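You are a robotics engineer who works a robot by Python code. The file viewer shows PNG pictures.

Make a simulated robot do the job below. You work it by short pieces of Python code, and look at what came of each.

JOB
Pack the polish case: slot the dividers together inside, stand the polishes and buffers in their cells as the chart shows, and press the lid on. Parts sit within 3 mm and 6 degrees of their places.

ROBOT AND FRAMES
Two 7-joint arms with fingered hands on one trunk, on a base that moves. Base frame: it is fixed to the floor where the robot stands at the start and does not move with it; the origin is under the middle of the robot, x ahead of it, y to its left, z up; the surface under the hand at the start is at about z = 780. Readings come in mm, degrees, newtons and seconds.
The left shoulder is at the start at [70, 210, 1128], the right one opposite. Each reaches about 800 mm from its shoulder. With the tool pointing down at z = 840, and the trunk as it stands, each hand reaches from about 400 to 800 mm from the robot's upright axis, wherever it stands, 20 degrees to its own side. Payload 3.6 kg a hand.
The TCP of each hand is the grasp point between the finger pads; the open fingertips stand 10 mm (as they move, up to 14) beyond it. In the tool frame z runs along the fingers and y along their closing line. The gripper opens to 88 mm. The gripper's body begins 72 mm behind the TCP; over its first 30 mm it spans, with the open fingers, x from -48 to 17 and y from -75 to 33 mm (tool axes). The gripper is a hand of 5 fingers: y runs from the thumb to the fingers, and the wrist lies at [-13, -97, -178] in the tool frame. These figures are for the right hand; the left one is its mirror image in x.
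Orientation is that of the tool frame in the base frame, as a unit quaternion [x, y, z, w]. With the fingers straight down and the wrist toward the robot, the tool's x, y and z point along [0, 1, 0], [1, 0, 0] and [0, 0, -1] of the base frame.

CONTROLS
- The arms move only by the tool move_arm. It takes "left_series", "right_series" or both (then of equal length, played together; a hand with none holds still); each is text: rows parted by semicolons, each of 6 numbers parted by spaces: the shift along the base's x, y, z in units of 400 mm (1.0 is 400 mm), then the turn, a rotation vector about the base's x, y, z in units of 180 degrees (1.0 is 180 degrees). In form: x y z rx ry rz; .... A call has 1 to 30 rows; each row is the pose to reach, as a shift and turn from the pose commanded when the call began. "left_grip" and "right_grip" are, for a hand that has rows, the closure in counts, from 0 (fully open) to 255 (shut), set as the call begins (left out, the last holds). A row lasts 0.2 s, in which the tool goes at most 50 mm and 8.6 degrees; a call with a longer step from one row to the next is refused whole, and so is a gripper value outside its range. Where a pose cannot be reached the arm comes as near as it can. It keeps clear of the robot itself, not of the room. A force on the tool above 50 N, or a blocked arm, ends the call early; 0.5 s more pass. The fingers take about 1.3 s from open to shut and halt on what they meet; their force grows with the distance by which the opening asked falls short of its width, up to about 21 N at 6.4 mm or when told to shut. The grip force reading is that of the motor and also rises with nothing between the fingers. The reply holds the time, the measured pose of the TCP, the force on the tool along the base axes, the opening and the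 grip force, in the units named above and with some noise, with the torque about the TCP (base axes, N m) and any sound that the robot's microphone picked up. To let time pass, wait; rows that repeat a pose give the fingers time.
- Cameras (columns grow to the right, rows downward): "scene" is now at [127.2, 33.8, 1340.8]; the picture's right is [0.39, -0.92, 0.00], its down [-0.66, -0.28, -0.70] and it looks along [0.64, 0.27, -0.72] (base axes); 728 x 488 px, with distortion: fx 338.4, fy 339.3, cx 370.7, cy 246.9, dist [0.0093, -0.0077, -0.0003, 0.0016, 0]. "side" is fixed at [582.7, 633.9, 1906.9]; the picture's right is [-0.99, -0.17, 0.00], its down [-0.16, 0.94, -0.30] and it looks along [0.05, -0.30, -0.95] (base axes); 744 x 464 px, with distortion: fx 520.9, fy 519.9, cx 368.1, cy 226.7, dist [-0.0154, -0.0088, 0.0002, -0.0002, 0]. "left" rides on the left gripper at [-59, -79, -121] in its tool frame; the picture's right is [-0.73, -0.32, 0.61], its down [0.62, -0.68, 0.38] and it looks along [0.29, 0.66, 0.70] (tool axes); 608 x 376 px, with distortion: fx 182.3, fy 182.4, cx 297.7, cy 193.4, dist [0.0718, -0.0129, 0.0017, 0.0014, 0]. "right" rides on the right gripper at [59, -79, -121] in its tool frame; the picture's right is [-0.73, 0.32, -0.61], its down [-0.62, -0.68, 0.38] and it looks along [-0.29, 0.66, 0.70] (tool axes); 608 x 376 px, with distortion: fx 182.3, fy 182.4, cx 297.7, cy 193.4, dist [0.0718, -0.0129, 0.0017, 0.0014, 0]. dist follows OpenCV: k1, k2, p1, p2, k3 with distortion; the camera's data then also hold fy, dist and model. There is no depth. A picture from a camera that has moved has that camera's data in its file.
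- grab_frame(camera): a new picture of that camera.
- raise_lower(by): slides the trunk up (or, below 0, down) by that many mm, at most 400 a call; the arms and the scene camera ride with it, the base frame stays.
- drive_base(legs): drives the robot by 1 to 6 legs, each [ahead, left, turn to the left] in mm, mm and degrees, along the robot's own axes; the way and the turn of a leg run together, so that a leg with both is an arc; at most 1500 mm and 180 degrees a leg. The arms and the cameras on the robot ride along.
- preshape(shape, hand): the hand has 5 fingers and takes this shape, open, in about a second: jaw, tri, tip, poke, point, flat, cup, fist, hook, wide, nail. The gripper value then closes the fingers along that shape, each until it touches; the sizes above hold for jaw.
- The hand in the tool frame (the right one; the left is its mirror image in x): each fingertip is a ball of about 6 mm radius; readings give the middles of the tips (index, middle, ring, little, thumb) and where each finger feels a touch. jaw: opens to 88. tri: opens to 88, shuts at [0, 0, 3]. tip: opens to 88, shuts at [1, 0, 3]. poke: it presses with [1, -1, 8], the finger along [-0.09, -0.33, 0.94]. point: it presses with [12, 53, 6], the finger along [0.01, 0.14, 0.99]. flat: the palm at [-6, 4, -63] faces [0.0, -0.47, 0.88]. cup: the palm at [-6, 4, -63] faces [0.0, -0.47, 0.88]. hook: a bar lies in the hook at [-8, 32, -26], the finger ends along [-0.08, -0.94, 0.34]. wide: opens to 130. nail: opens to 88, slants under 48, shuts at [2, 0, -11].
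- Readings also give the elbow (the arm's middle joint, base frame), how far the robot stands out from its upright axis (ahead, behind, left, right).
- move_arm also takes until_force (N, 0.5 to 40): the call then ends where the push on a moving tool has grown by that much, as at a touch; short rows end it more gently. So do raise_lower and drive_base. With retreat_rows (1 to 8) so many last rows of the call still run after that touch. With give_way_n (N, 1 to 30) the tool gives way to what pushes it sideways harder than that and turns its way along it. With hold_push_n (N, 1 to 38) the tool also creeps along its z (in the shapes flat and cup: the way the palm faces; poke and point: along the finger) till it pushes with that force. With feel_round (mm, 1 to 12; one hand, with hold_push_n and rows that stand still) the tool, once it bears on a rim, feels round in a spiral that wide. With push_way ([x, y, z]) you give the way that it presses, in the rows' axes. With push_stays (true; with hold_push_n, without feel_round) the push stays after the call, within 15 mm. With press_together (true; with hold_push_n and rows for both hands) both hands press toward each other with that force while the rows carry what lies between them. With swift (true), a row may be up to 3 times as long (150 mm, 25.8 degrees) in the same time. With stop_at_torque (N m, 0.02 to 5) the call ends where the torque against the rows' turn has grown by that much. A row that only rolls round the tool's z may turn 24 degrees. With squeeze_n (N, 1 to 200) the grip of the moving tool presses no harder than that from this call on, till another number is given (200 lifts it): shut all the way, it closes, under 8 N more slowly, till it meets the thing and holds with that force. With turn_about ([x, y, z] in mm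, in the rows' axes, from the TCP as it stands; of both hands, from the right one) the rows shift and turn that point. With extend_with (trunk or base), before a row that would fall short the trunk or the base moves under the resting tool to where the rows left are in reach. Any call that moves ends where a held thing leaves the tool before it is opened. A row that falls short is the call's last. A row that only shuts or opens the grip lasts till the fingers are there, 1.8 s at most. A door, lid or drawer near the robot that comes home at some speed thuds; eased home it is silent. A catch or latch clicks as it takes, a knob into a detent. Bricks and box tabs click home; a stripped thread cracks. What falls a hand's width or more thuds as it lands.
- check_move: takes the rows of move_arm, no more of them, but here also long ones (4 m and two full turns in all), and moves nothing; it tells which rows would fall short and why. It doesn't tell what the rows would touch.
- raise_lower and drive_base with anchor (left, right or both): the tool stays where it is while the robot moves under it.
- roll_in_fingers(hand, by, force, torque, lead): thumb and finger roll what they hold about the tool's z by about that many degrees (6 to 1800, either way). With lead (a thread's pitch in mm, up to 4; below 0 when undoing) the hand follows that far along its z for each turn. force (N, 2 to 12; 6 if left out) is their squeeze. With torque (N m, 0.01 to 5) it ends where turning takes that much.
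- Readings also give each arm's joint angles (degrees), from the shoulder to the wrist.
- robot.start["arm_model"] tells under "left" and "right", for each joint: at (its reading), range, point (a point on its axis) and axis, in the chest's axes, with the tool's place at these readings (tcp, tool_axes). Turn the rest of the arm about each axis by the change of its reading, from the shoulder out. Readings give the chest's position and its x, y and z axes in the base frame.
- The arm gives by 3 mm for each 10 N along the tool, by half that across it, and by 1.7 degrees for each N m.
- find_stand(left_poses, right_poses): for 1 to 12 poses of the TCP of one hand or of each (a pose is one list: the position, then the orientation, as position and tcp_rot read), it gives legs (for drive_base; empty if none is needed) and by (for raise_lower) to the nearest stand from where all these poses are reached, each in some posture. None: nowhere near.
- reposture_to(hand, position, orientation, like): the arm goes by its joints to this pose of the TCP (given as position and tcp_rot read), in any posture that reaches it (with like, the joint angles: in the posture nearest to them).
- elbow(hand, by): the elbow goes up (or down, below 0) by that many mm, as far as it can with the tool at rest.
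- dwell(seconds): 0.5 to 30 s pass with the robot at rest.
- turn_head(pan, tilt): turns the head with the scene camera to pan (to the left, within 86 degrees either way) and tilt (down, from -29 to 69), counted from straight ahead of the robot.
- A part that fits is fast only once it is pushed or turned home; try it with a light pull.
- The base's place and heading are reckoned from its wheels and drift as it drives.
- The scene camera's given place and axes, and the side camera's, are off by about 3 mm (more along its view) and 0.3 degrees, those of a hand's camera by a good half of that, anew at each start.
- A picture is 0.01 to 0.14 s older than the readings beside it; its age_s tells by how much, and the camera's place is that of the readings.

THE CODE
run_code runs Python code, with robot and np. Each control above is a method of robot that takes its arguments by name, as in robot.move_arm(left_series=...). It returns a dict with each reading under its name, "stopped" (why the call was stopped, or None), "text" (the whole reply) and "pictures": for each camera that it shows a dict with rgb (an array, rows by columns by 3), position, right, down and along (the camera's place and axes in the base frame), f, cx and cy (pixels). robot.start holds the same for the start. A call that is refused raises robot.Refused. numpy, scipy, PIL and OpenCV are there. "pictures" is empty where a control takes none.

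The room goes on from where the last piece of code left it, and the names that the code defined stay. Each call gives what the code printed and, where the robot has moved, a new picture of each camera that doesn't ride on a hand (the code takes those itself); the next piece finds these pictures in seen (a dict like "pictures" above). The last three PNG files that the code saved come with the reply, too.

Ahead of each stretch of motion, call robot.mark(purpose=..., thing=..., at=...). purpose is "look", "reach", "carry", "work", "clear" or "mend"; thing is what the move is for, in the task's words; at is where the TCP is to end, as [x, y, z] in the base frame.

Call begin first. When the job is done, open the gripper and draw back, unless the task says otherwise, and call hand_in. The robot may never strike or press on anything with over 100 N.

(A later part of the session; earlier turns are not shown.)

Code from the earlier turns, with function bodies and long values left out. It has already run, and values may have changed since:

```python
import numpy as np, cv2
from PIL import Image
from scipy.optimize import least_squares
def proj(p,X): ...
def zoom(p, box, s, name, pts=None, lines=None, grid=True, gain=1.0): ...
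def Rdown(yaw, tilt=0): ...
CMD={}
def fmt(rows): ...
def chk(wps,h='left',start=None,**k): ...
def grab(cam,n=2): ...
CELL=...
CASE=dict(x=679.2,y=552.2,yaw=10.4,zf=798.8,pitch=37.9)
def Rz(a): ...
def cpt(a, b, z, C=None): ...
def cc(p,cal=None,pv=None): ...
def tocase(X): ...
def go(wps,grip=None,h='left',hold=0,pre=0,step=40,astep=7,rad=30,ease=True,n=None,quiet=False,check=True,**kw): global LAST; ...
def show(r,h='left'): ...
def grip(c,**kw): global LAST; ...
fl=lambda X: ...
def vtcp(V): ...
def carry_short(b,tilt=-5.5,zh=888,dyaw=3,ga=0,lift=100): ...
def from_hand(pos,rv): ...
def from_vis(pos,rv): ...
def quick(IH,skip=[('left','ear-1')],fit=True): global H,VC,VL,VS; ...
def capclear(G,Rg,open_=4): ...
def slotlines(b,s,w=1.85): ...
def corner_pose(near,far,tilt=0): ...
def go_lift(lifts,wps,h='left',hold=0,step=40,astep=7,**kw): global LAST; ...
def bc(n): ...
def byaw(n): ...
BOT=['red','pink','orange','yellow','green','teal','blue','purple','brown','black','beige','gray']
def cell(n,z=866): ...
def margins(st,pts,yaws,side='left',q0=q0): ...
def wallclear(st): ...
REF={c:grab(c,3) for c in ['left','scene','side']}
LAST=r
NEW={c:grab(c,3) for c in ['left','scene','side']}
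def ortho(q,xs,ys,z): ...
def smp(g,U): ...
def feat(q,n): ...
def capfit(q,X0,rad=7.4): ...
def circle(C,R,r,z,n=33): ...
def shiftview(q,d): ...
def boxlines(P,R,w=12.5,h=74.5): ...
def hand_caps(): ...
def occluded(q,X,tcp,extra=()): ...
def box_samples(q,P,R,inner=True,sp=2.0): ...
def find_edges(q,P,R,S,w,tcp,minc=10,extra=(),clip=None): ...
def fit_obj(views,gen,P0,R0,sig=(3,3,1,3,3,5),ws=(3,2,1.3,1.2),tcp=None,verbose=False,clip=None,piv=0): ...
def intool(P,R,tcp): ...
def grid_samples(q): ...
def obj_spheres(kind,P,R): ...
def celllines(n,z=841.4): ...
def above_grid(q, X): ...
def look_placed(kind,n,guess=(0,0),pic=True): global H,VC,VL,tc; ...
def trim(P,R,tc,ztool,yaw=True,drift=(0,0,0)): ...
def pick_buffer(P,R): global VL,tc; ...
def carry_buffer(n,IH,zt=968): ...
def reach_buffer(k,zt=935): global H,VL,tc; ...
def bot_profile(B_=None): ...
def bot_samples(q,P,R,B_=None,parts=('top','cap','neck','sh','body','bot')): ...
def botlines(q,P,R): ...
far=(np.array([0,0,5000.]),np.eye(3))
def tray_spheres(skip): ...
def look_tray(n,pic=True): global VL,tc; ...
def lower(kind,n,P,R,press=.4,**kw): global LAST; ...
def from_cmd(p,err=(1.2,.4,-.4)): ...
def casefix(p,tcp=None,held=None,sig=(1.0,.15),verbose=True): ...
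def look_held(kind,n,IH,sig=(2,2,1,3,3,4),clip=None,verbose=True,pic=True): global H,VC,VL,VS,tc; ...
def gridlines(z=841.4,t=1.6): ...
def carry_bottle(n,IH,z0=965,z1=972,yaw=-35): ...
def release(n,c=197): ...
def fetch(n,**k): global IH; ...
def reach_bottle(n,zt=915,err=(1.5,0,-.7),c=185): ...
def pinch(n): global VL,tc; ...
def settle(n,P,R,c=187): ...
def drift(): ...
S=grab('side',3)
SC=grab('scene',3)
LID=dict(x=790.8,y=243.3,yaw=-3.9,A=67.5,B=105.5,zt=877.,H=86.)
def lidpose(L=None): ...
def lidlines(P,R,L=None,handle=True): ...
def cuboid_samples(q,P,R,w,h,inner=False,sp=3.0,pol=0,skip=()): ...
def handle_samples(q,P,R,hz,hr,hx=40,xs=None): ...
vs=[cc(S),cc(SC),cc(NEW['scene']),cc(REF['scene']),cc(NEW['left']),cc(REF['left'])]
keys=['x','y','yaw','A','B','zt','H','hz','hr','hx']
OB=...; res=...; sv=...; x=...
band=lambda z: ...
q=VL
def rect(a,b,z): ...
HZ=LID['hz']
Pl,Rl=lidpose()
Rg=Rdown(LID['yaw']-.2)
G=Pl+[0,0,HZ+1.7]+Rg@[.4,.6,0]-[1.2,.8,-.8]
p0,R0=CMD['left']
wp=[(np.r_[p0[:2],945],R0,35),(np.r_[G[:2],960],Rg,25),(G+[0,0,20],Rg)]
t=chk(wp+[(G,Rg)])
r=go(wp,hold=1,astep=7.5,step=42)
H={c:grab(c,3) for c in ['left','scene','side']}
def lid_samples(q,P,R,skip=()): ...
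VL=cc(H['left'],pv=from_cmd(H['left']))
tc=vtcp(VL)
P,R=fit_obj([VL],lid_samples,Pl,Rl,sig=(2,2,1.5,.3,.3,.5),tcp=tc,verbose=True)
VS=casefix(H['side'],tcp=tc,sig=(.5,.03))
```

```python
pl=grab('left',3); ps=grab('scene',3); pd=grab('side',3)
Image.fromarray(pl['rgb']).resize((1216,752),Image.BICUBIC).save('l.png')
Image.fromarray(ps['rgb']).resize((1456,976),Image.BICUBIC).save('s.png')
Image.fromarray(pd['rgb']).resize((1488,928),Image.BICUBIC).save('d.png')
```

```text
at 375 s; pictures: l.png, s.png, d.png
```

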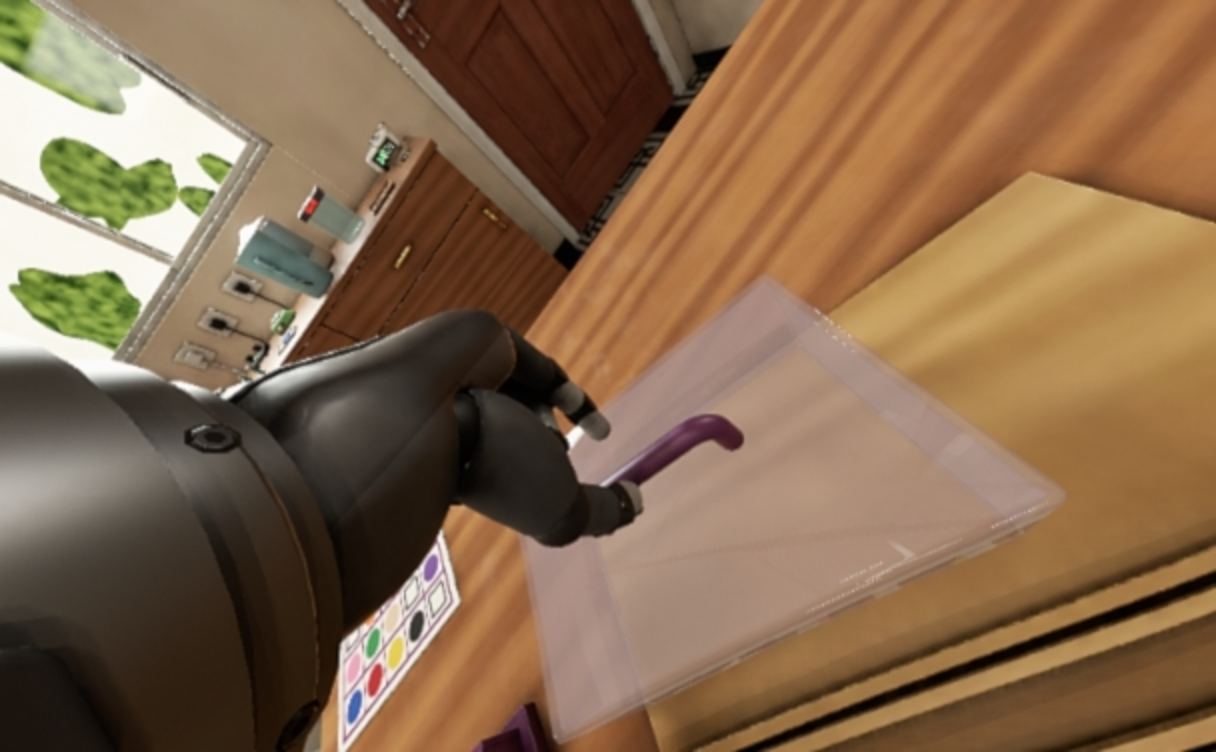

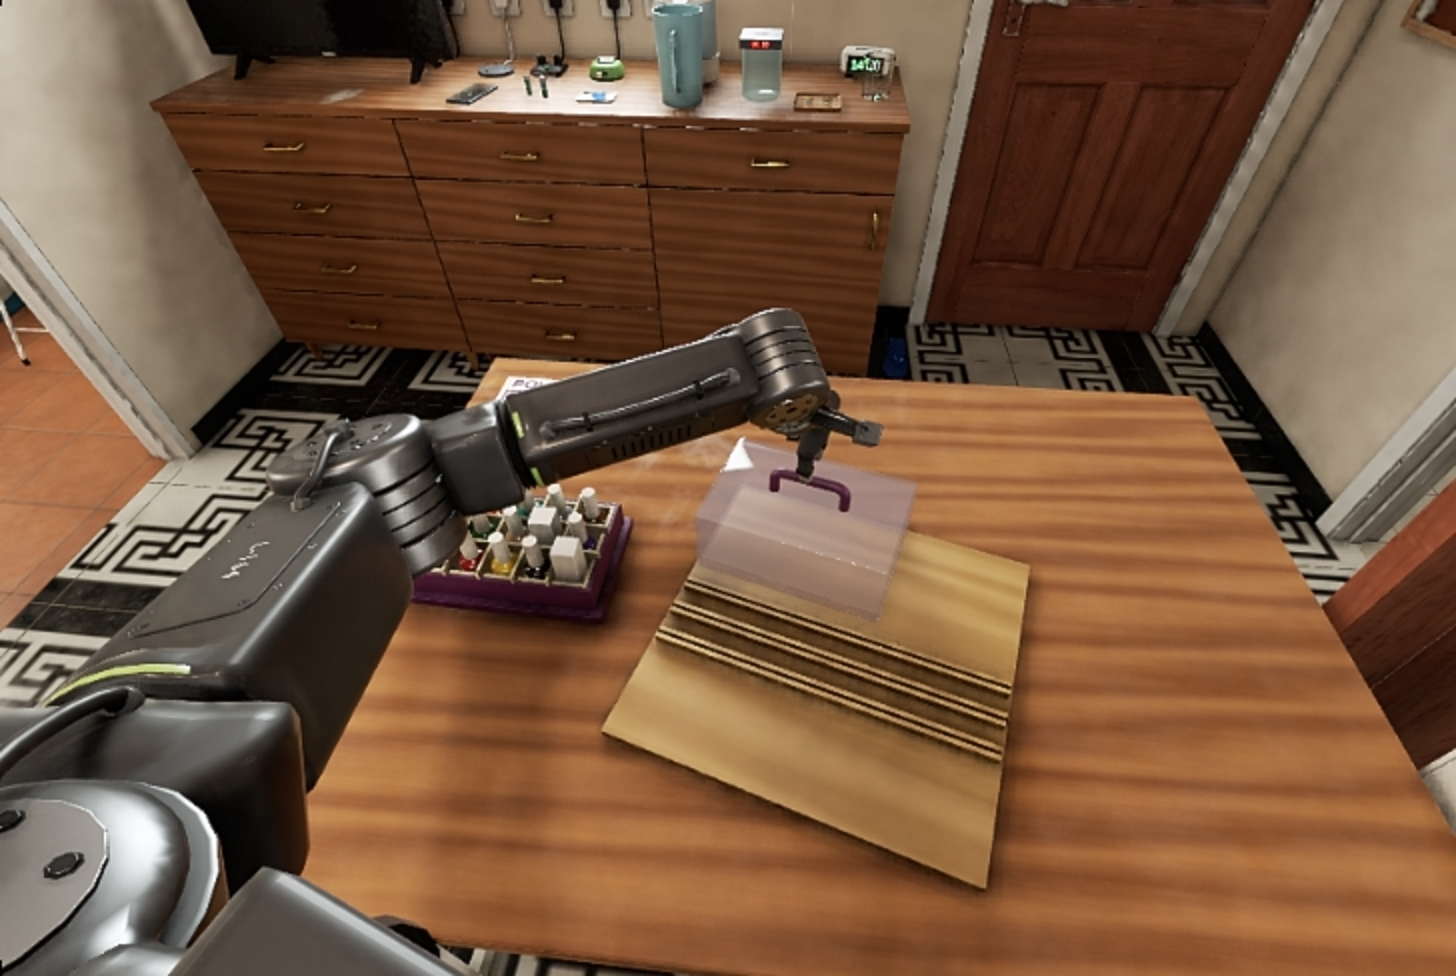

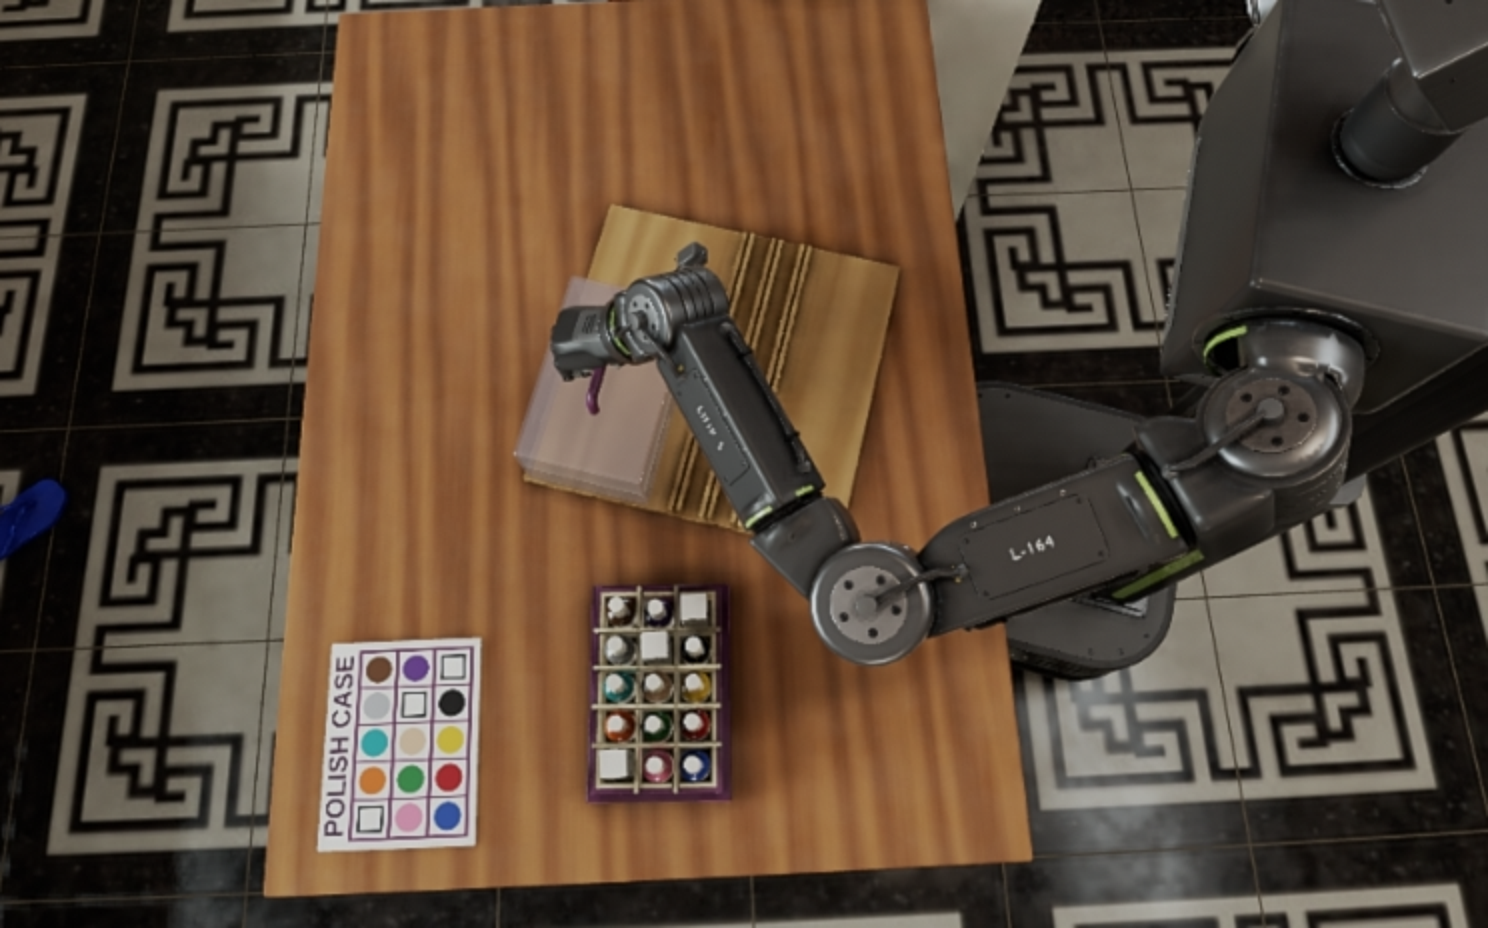

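```python
G=np.array([790.9,242.7,907.2])
robot.mark(purpose='reach',thing='lid',at=[float(x) for x in G])
r=go([(G,Rg)],n=4,hold=1)
pl=grab('left',3)
V=cc(pl,pv=from_cmd(pl,err=(1.1,0,-.3))); tc=vtcp(V)
P0,R0=lidpose()
P,R=fit_obj([V],lambda q,P,R: lid_samples(q,P,R),P0,R0,sig=(2,2,1,.5,.5,2),tcp=tc,verbose=True)
print(P,intool(P,R,tc)); print(r['left_fingertips'])
zoom(V,(240,120,580,376),4,'l.png',lines=lidlines(P,R))
zoom(V,(270,190,390,270),10,'l2.png')
```

```text
t 376.2 stop None | pos [790.3 245.  906.3] err [-0.6  2.3 -0.9] rerr [0.25 0.23 0.22] | F [-0.4, -0.4, 0.7] T [0.03, 0.01, 0.01] w 22.1 g 0.1 | q [61.9, 36.2, -68.4, 87.0, 38.9, -68.4, 52.4]
   left +x-y:16/-0.44 +xt:25/0.00 -x-y:13/-0.07 -xt:43/-0.02 +yt:40/0.05 -yb:67/0.00 bar:29/-0.56 leg-1:8/-0.20
[791.49 241.48 876.58] (array([-1.33, -0.35, 30.32]), array([-0.36, -0.14,  0.16]))
[[0.4, 18.7, 4.2], [6.6, -3.9, -39.9], [21.2, -6.0, -46.4], [31.4, -6.9, -52.4], [-0.7, -19.1, 2.0]]
at 376 s; pictures: scene, side, l.png, l2.png
```

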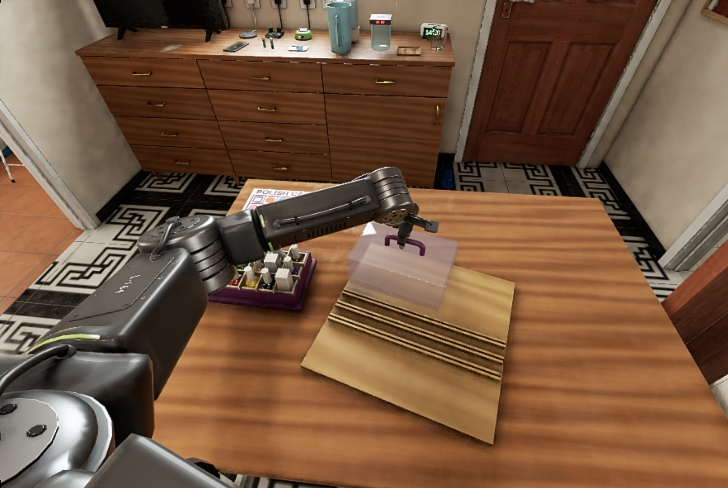

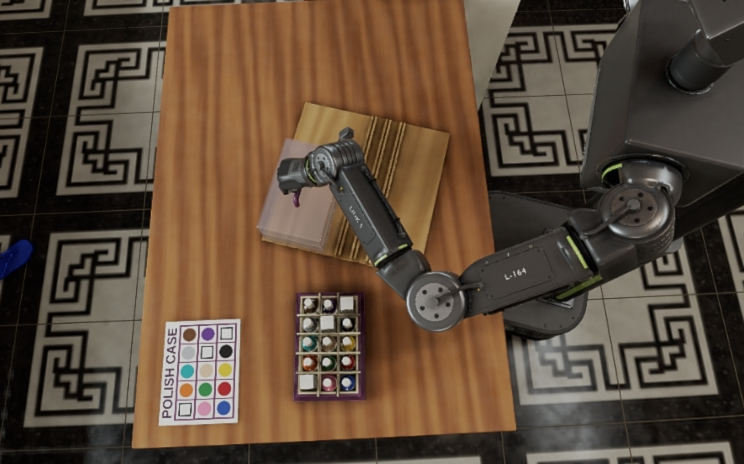

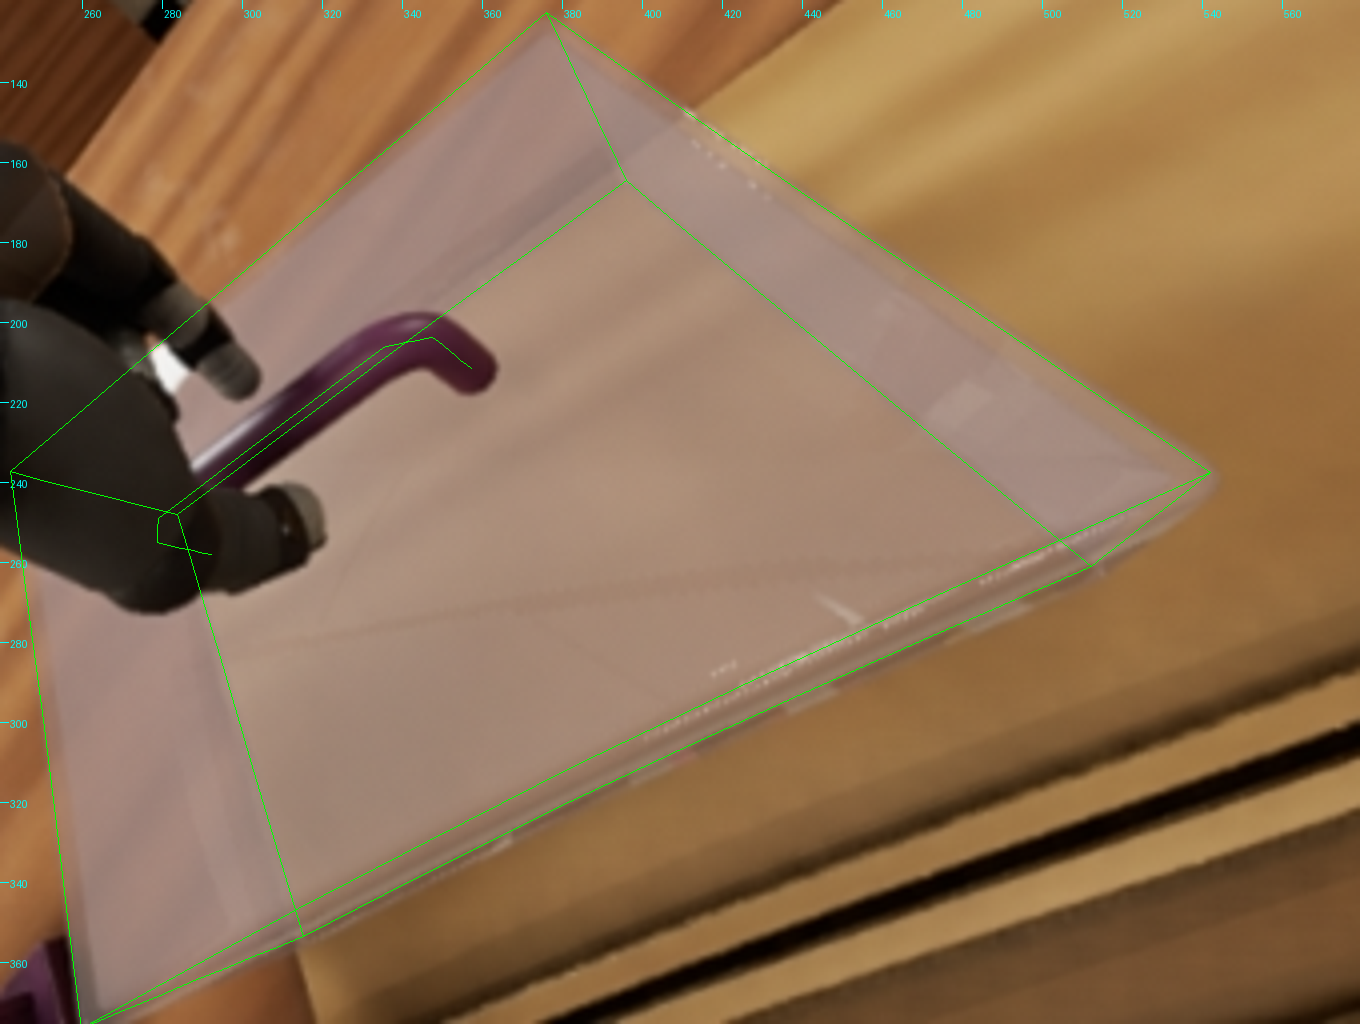

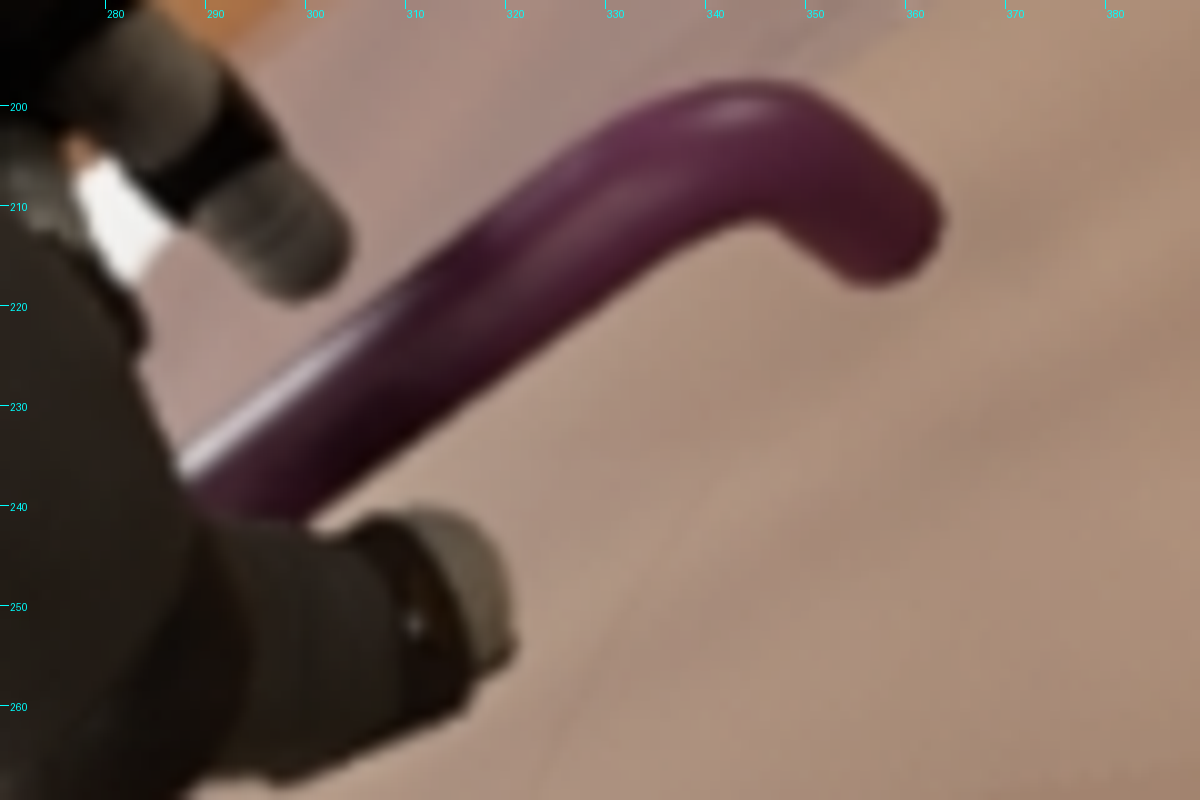

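```python
r=grip(255,squeeze_n=10)
print(r['text'])
pl=grab('left',3)
V=cc(pl,pv=from_cmd(pl,err=(1.1,0,-.3))); tc=vtcp(V)
P,R=fit_obj([V],lambda q,P,R: lid_samples(q,P,R),P,R,sig=(2,2,1,1.5,1.5,2),tcp=tc,verbose=True)
print(P,intool(P,R,tc))
zoom(V,(240,120,580,376),4,'l.png',lines=lidlines(P,R))
zoom(V,(270,190,390,270),10,'l2.png')
```

```text
t 377.8 stop None | pos [790.3 245.1 906. ] err [-0.6  2.4 -1.2] rerr [0.25 0.23 0.39] | F [0.12, 0.24, -0.09] T [0.02, -0.02, -0.04] w 8.7 g 10.1 | q [61.8, 36.2, -68.5, 87.0, 38.8, -68.4, 52.4]
    left_touch [[-1.9, 4.8, 2.0], None, None, None, [-0.3, -7.1, 2.8]]
    tips [[-1.7, 8.9, 2.7], [7.0, -2.9, -44.2], [20.7, -6.6, -51.2], [30.7, -6.4, -56.0], [-0.5, -10.7, 1.6]]
clock: 377.8
left_position: [790.3, 245.1, 906.0]
left_tcp_rot: [0.73, 0.683, 0.0, -0.003]
left_ft_force: [0.6, 1.1, 0.6]
left_mean force: [0.12, 0.24, -0.09]
left_torque: [0.02, -0.02, -0.04]
left_gripper_width: 8.7
left_grasp_force: 10.1
left_shape: tip
left_fingertips: [[-1.7, 8.9, 2.7], [7.0, -2.9, -44.2], [20.7, -6.6, -51.2], [30.7, -6.4, -56.0], [-0.5, -10.7, 1.6]]
left_touch: [[-1.9, 4.8, 2.0], -, -, -, [-0.3, -7.1, 2.8]]
left_joint angles: [61.8, 36.2, -68.5, 87.0, 38.8, -68.4, 52.4]
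left_elbow: [488.8, 477.2, 1085.2]
right_position: [569.9, -286.3, 1130.9]
right_tcp_rot: [0.74, 0.673, 0.0, 0.0]
right_ft_force: [-0.5, 0.7, -0.4]
right_mean force: [-0.25, 0.17, -0.1]
right_torque: [-0.02, 0.02, 0.01]
right_gripper_width: 87.8
right_grasp_force: 0.0
right_shape: jaw
right_fingertips: [[4.7, 49.7, 1.3], [-9.2, 49.6, 2.9], [-22.7, 50.2, -0.3], [-35.7, 47.3, -16.6], [0.0, -50.6, 0.9]]
right_joint angles: [139.5, 86.9, -119.2, 118.0, -97.5, 74.9, -148.0]
right_elbow: [212.0, -389.2, 1221.1]
left joints allow a turn about the tool's z of: [90.0, -80.0]
trunk travel left (down, up): [-736.0, 204.0]
robot x, y, heading: [147.3, 137.1, -5.2]
stands out: [664.0, 267.0, 445.0, 581.0]
chest position: [152.8, 133.7, 1199.1]
chest axes: [[0.9956, -0.0939, -0.0027], [0.0939, 0.9956, 0.0007], [0.0026, -0.001, 1.0]]
head pan, tilt: [23.1, 45.6]
   left +x-y:17/-0.32 +xt:29/-0.01 -x-y:15/-0.31 -xt:44/-0.01 +yt:41/0.10 -yb:69/0.01 bar:25/-0.29 leg-1:8/-0.20 leg1:2/-0.46
[791.07 241.13 877.36] (array([-1.7 , -0.75, 29.54]), array([-0.58, -0.14,  0.26]))
at 378 s; pictures: scene, side, l.png, l2.png
```

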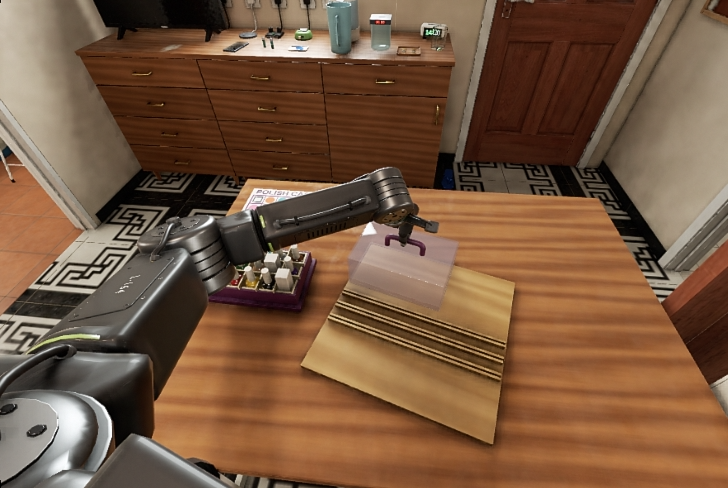

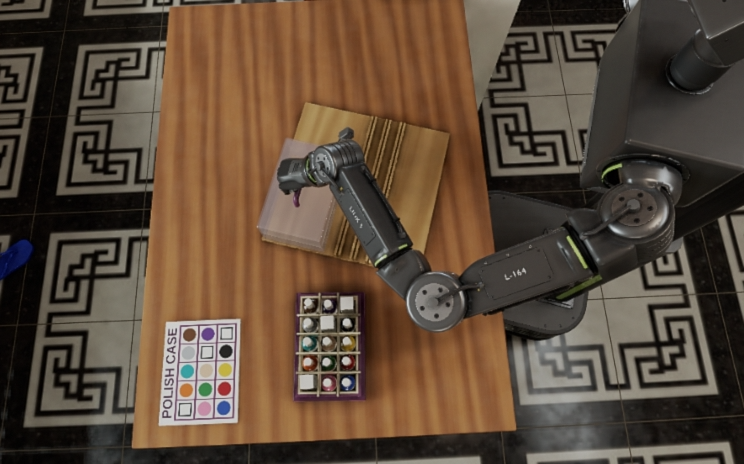

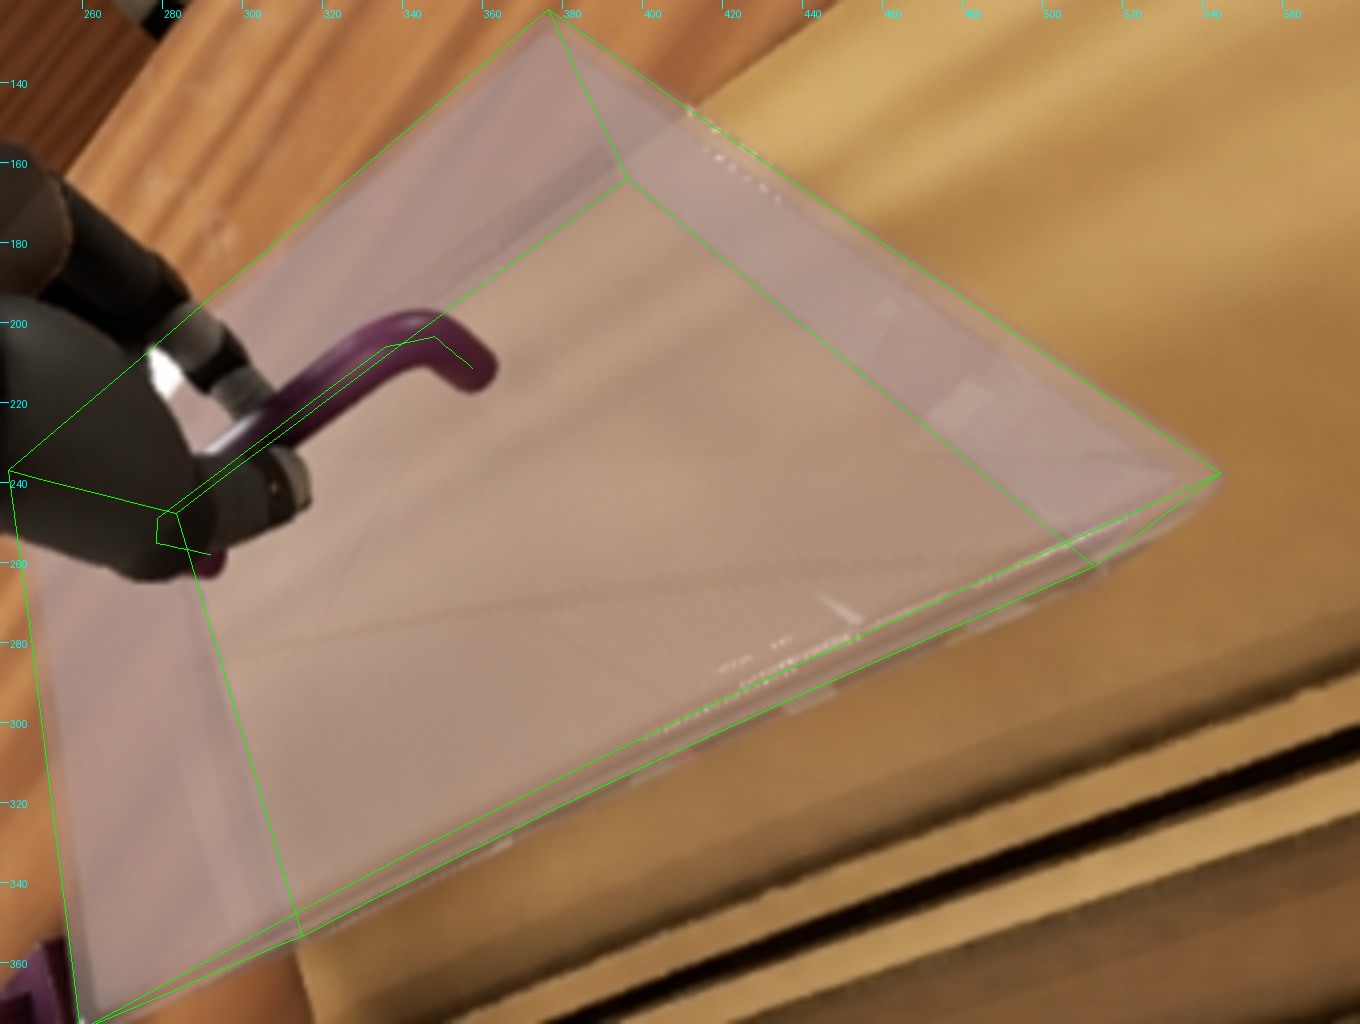

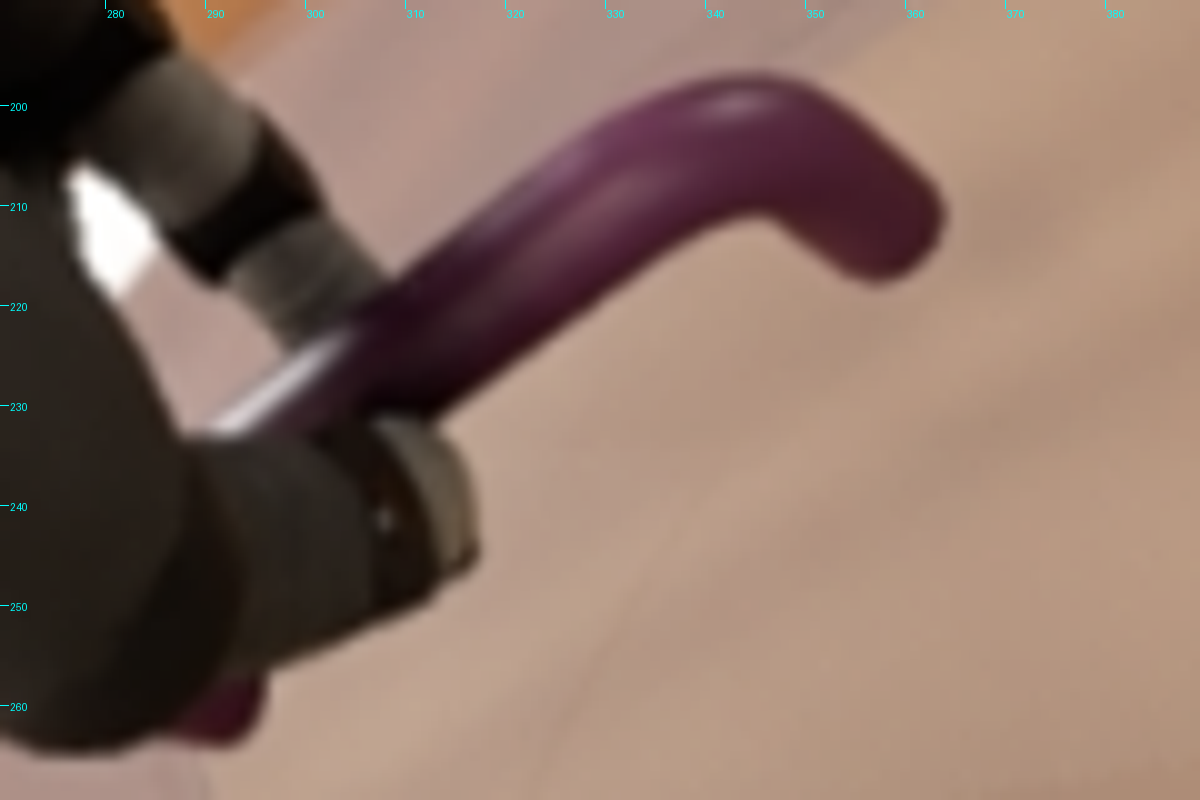

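```python
Rl=Rdown(CASE['yaw'])
robot.mark(purpose='carry',thing='lid',at=[float(x) for x in cpt(0,0,913)])
F0=np.array(LAST['left_mean force'])
p0,R0=CMD['left']
rows=np.array([[0,0,z,0,0,0] for z in (2,6,12,19,24,24)],float)
r=robot.move_arm(left_series=fmt(rows)); LAST=r; CMD['left']=(p0+[0,0,24],R0); show(r); print(r['left_fingertips'])
pl=grab('left',3)
V=cc(pl,pv=from_cmd(pl,err=(1.1,0.3,-1))); tc=vtcp(V)
P,R=fit_obj([V],lambda q,P,R: lid_samples(q,P,R),P+[0,0,23.3],R,sig=(2,2,1,3,3,4),ws=(5,3,2,1.3),tcp=tc,verbose=True,piv=-28)
print(P,intool(P,R,tc))
zoom(V,(240,100,580,376),3.5,'l.png',lines=lidlines(P,R))
zoom(V,(240,100,580,376),3.5,'l2.png')
```

```text
t 379.3 stop None | pos [790.5 243.8 931. ] err [-0.4  1.1 -0.2] rerr [0.25 0.07 0.31] | F [0.0, -0.3, -2.5] T [-0.04, 0.0, 0.0] w 8.5 g 9.8 | q [63.6, 36.9, -67.2, 89.1, 40.5, -71.4, 51.8]
    left_touch [[-1.7, 4.6, 3.1], None, None, None, [-0.8, -6.4, 3.5]]
[[-1.8, 8.1, 3.0], [7.4, -1.7, -49.6], [20.7, -4.0, -55.2], [30.8, -3.6, -59.6], [-0.5, -10.7, 1.6]]
   left +x-y:15/-0.17 +xt:24/0.06 -x-y:18/-0.27 -xt:42/0.13 +yt:40/0.00 -yb:65/0.08 bar:23/-0.28 leg-1:8/-0.15
[790.1  241.11 900.87] (array([-2.09, -1.7 , 29.33]), array([ 0.08, -0.72,  4.15]))
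at 379 s; pictures: scene, side, l.png, l2.png
```

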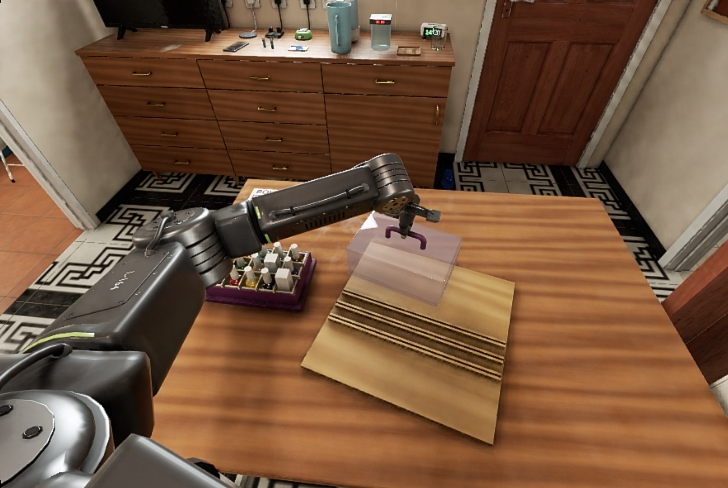

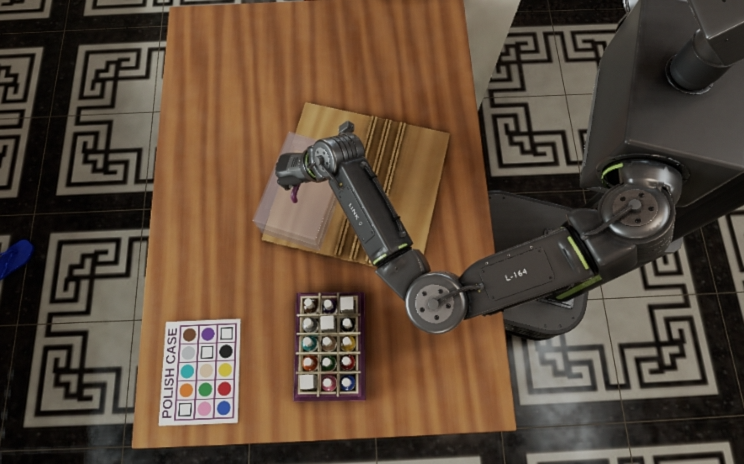

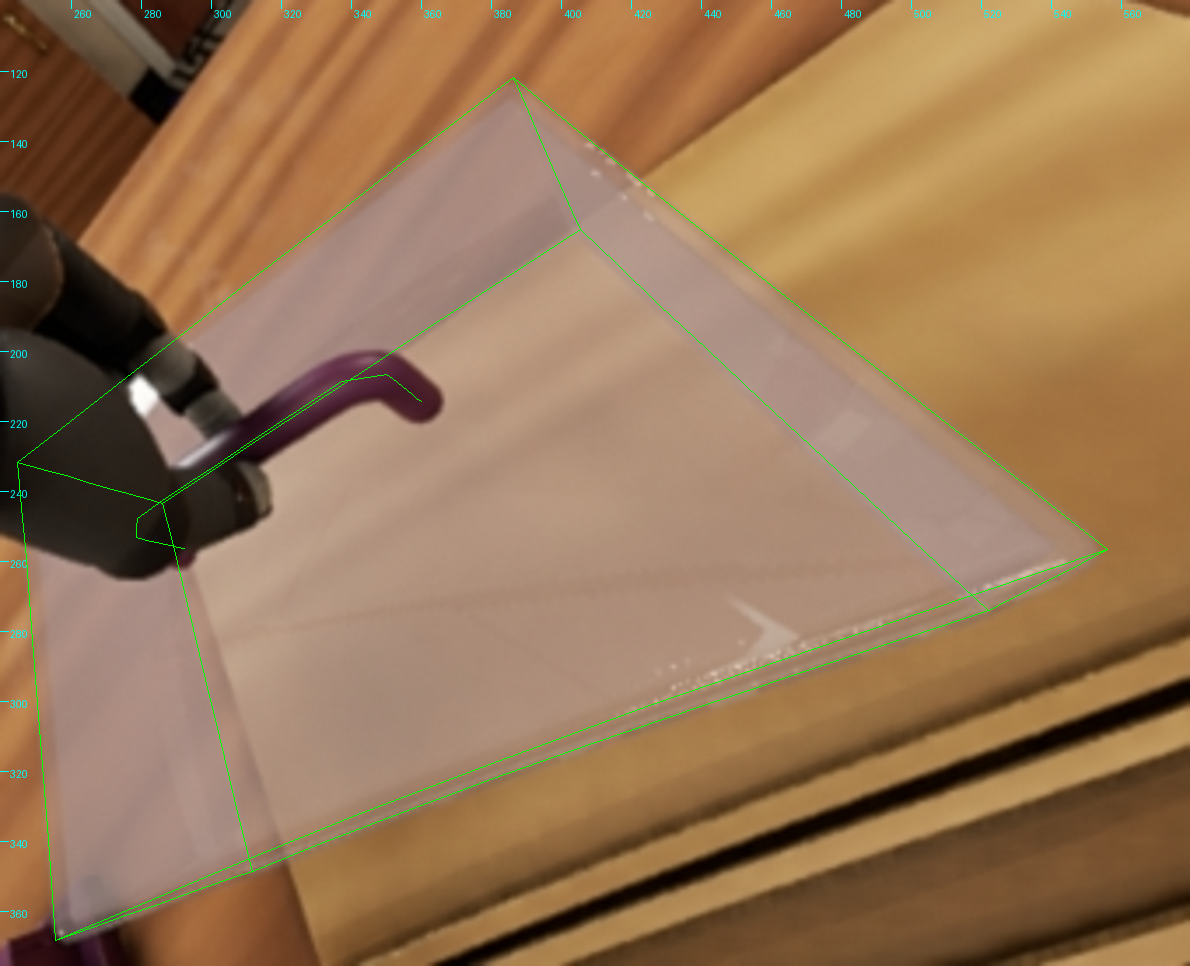

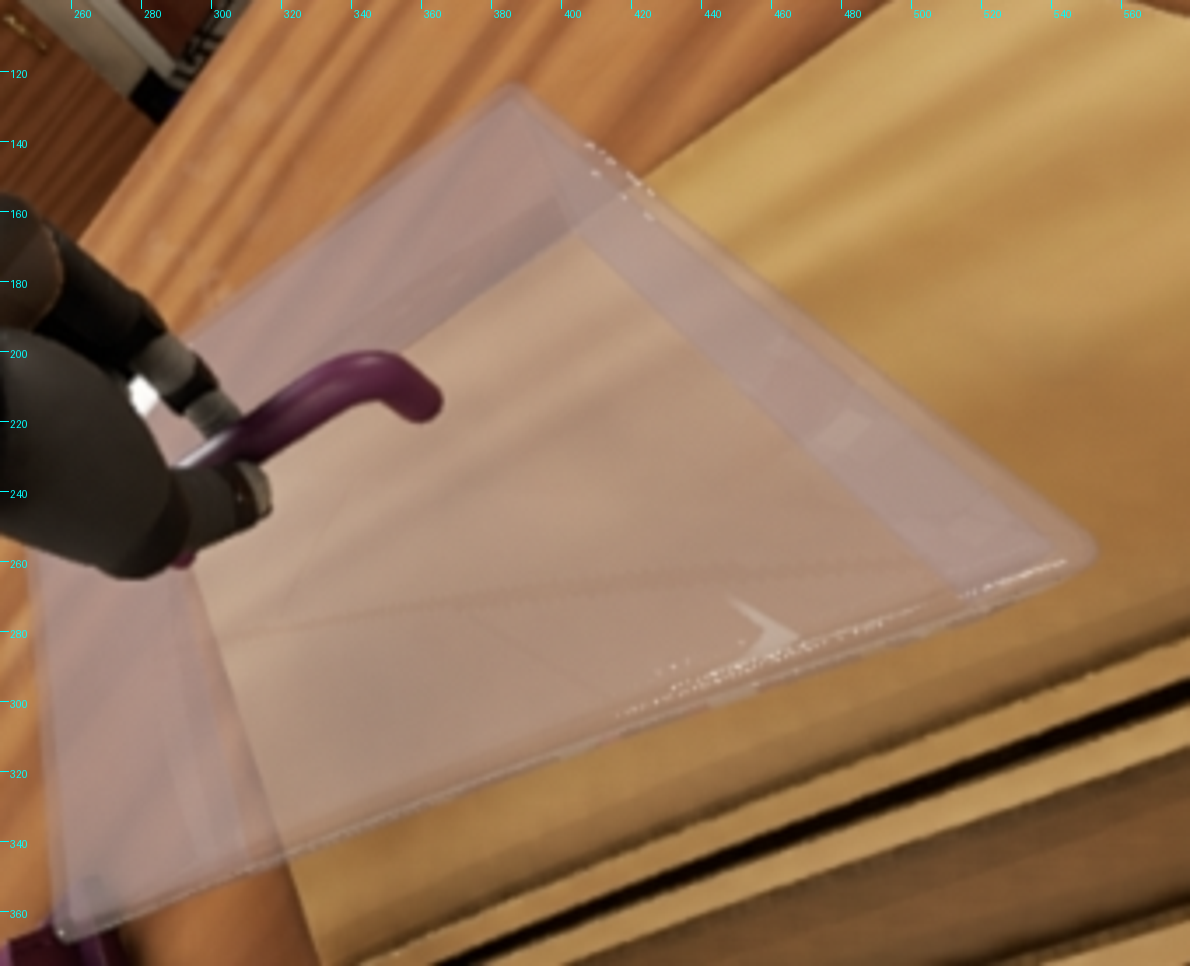

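```python
yawlid=np.degrees(np.arctan2(R[1,1],R[0,1])); print('lid yaw',yawlid)
dy=CASE['yaw']-yawlid
Pc,Rc=CMD['left']; Rn=Rz(dy)@Rc
offs=Rz(dy)@(P-Pc); print(offs,dy)
T1=cpt(0,0,886+LID['H'])-offs; print(T1)
wps=[(np.r_[Pc[:2]+[-4,10],T1[2]+10],Rz(dy*.2)@Rc,55),(T1+[0,0,10],Rn,25),(T1,Rn)]
chk(wps,step=32)
r=go(wps,step=32,hold=2)
print(r['left_fingertips'])
Pg=T1+offs; Rg_=Rz(dy)@R
pl=grab('left',3); ps=grab('scene',3); pd=grab('side',3)
V=cc(pl,pv=from_cmd(pl,err=(1.1,0.3,-1))); tc=vtcp(V)
P,R=fit_obj([V],lambda q,P,R: lid_samples(q,P,R),Pg,Rg_,sig=(2,2,1,3,3,4),ws=(5,3,2,1.3),tcp=tc,verbose=True,piv=-28)
print(P,intool(P,R,tc),tocase(P))
zoom(V,(220,100,580,376),3.5,'l.png',lines=lidlines(P,R))
zoom(V,(220,100,580,376),3.5,'l2.png')
```

```text
lid yaw -8.193539007690505
[ -0.26  -1.76 -30.33] 18.53901806458032
[ 678.9   551.06 1002.88]
15 every row is in reach
left fingertips at the last pose, as now bent (base frame): [[687.0, 553.0, 999.0], [675.0, 559.0, 1051.0], [670.0, 572.0, 1057.0], [667.0, 582.0, 1062.0], [668.0, 550.0, 1000.0]]
t 383.5 stop None | pos [ 678.9  554.1 1003.1] err [0.   3.04 0.22] rerr [0.19 0.43 0.2 ] | F [0.13, 0.02, -2.53] T [0.03, 0.03, 0.0] w 7.2 g 9.7 | q [77.2, 88.5, -80.0, 108.5, 62.3, -60.5, 47.6]
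    left_touch [[-2.0, 4.5, 4.1], None, None, None, [-0.3, -7.3, 2.9]]
[[-2.6, 7.4, 4.5], [7.4, -1.7, -49.6], [21.3, -3.0, -55.5], [30.8, -3.6, -59.6], [1.1, -10.7, 2.1]]
   left +xt:24/-0.14 -xt:11/-0.07 +yt:38/0.11 -yt:22/0.06 bar:14/0.54 leg-1:8/-0.35 leg1:2/-0.09
[676.28 549.69 972.71] (array([-0.77, -3.97, 29.17]), array([-1.99,  0.14,  4.93])) [[ -2.25   0.81 972.71]]
at 384 s; pictures: scene, side, l.png, l2.png
```

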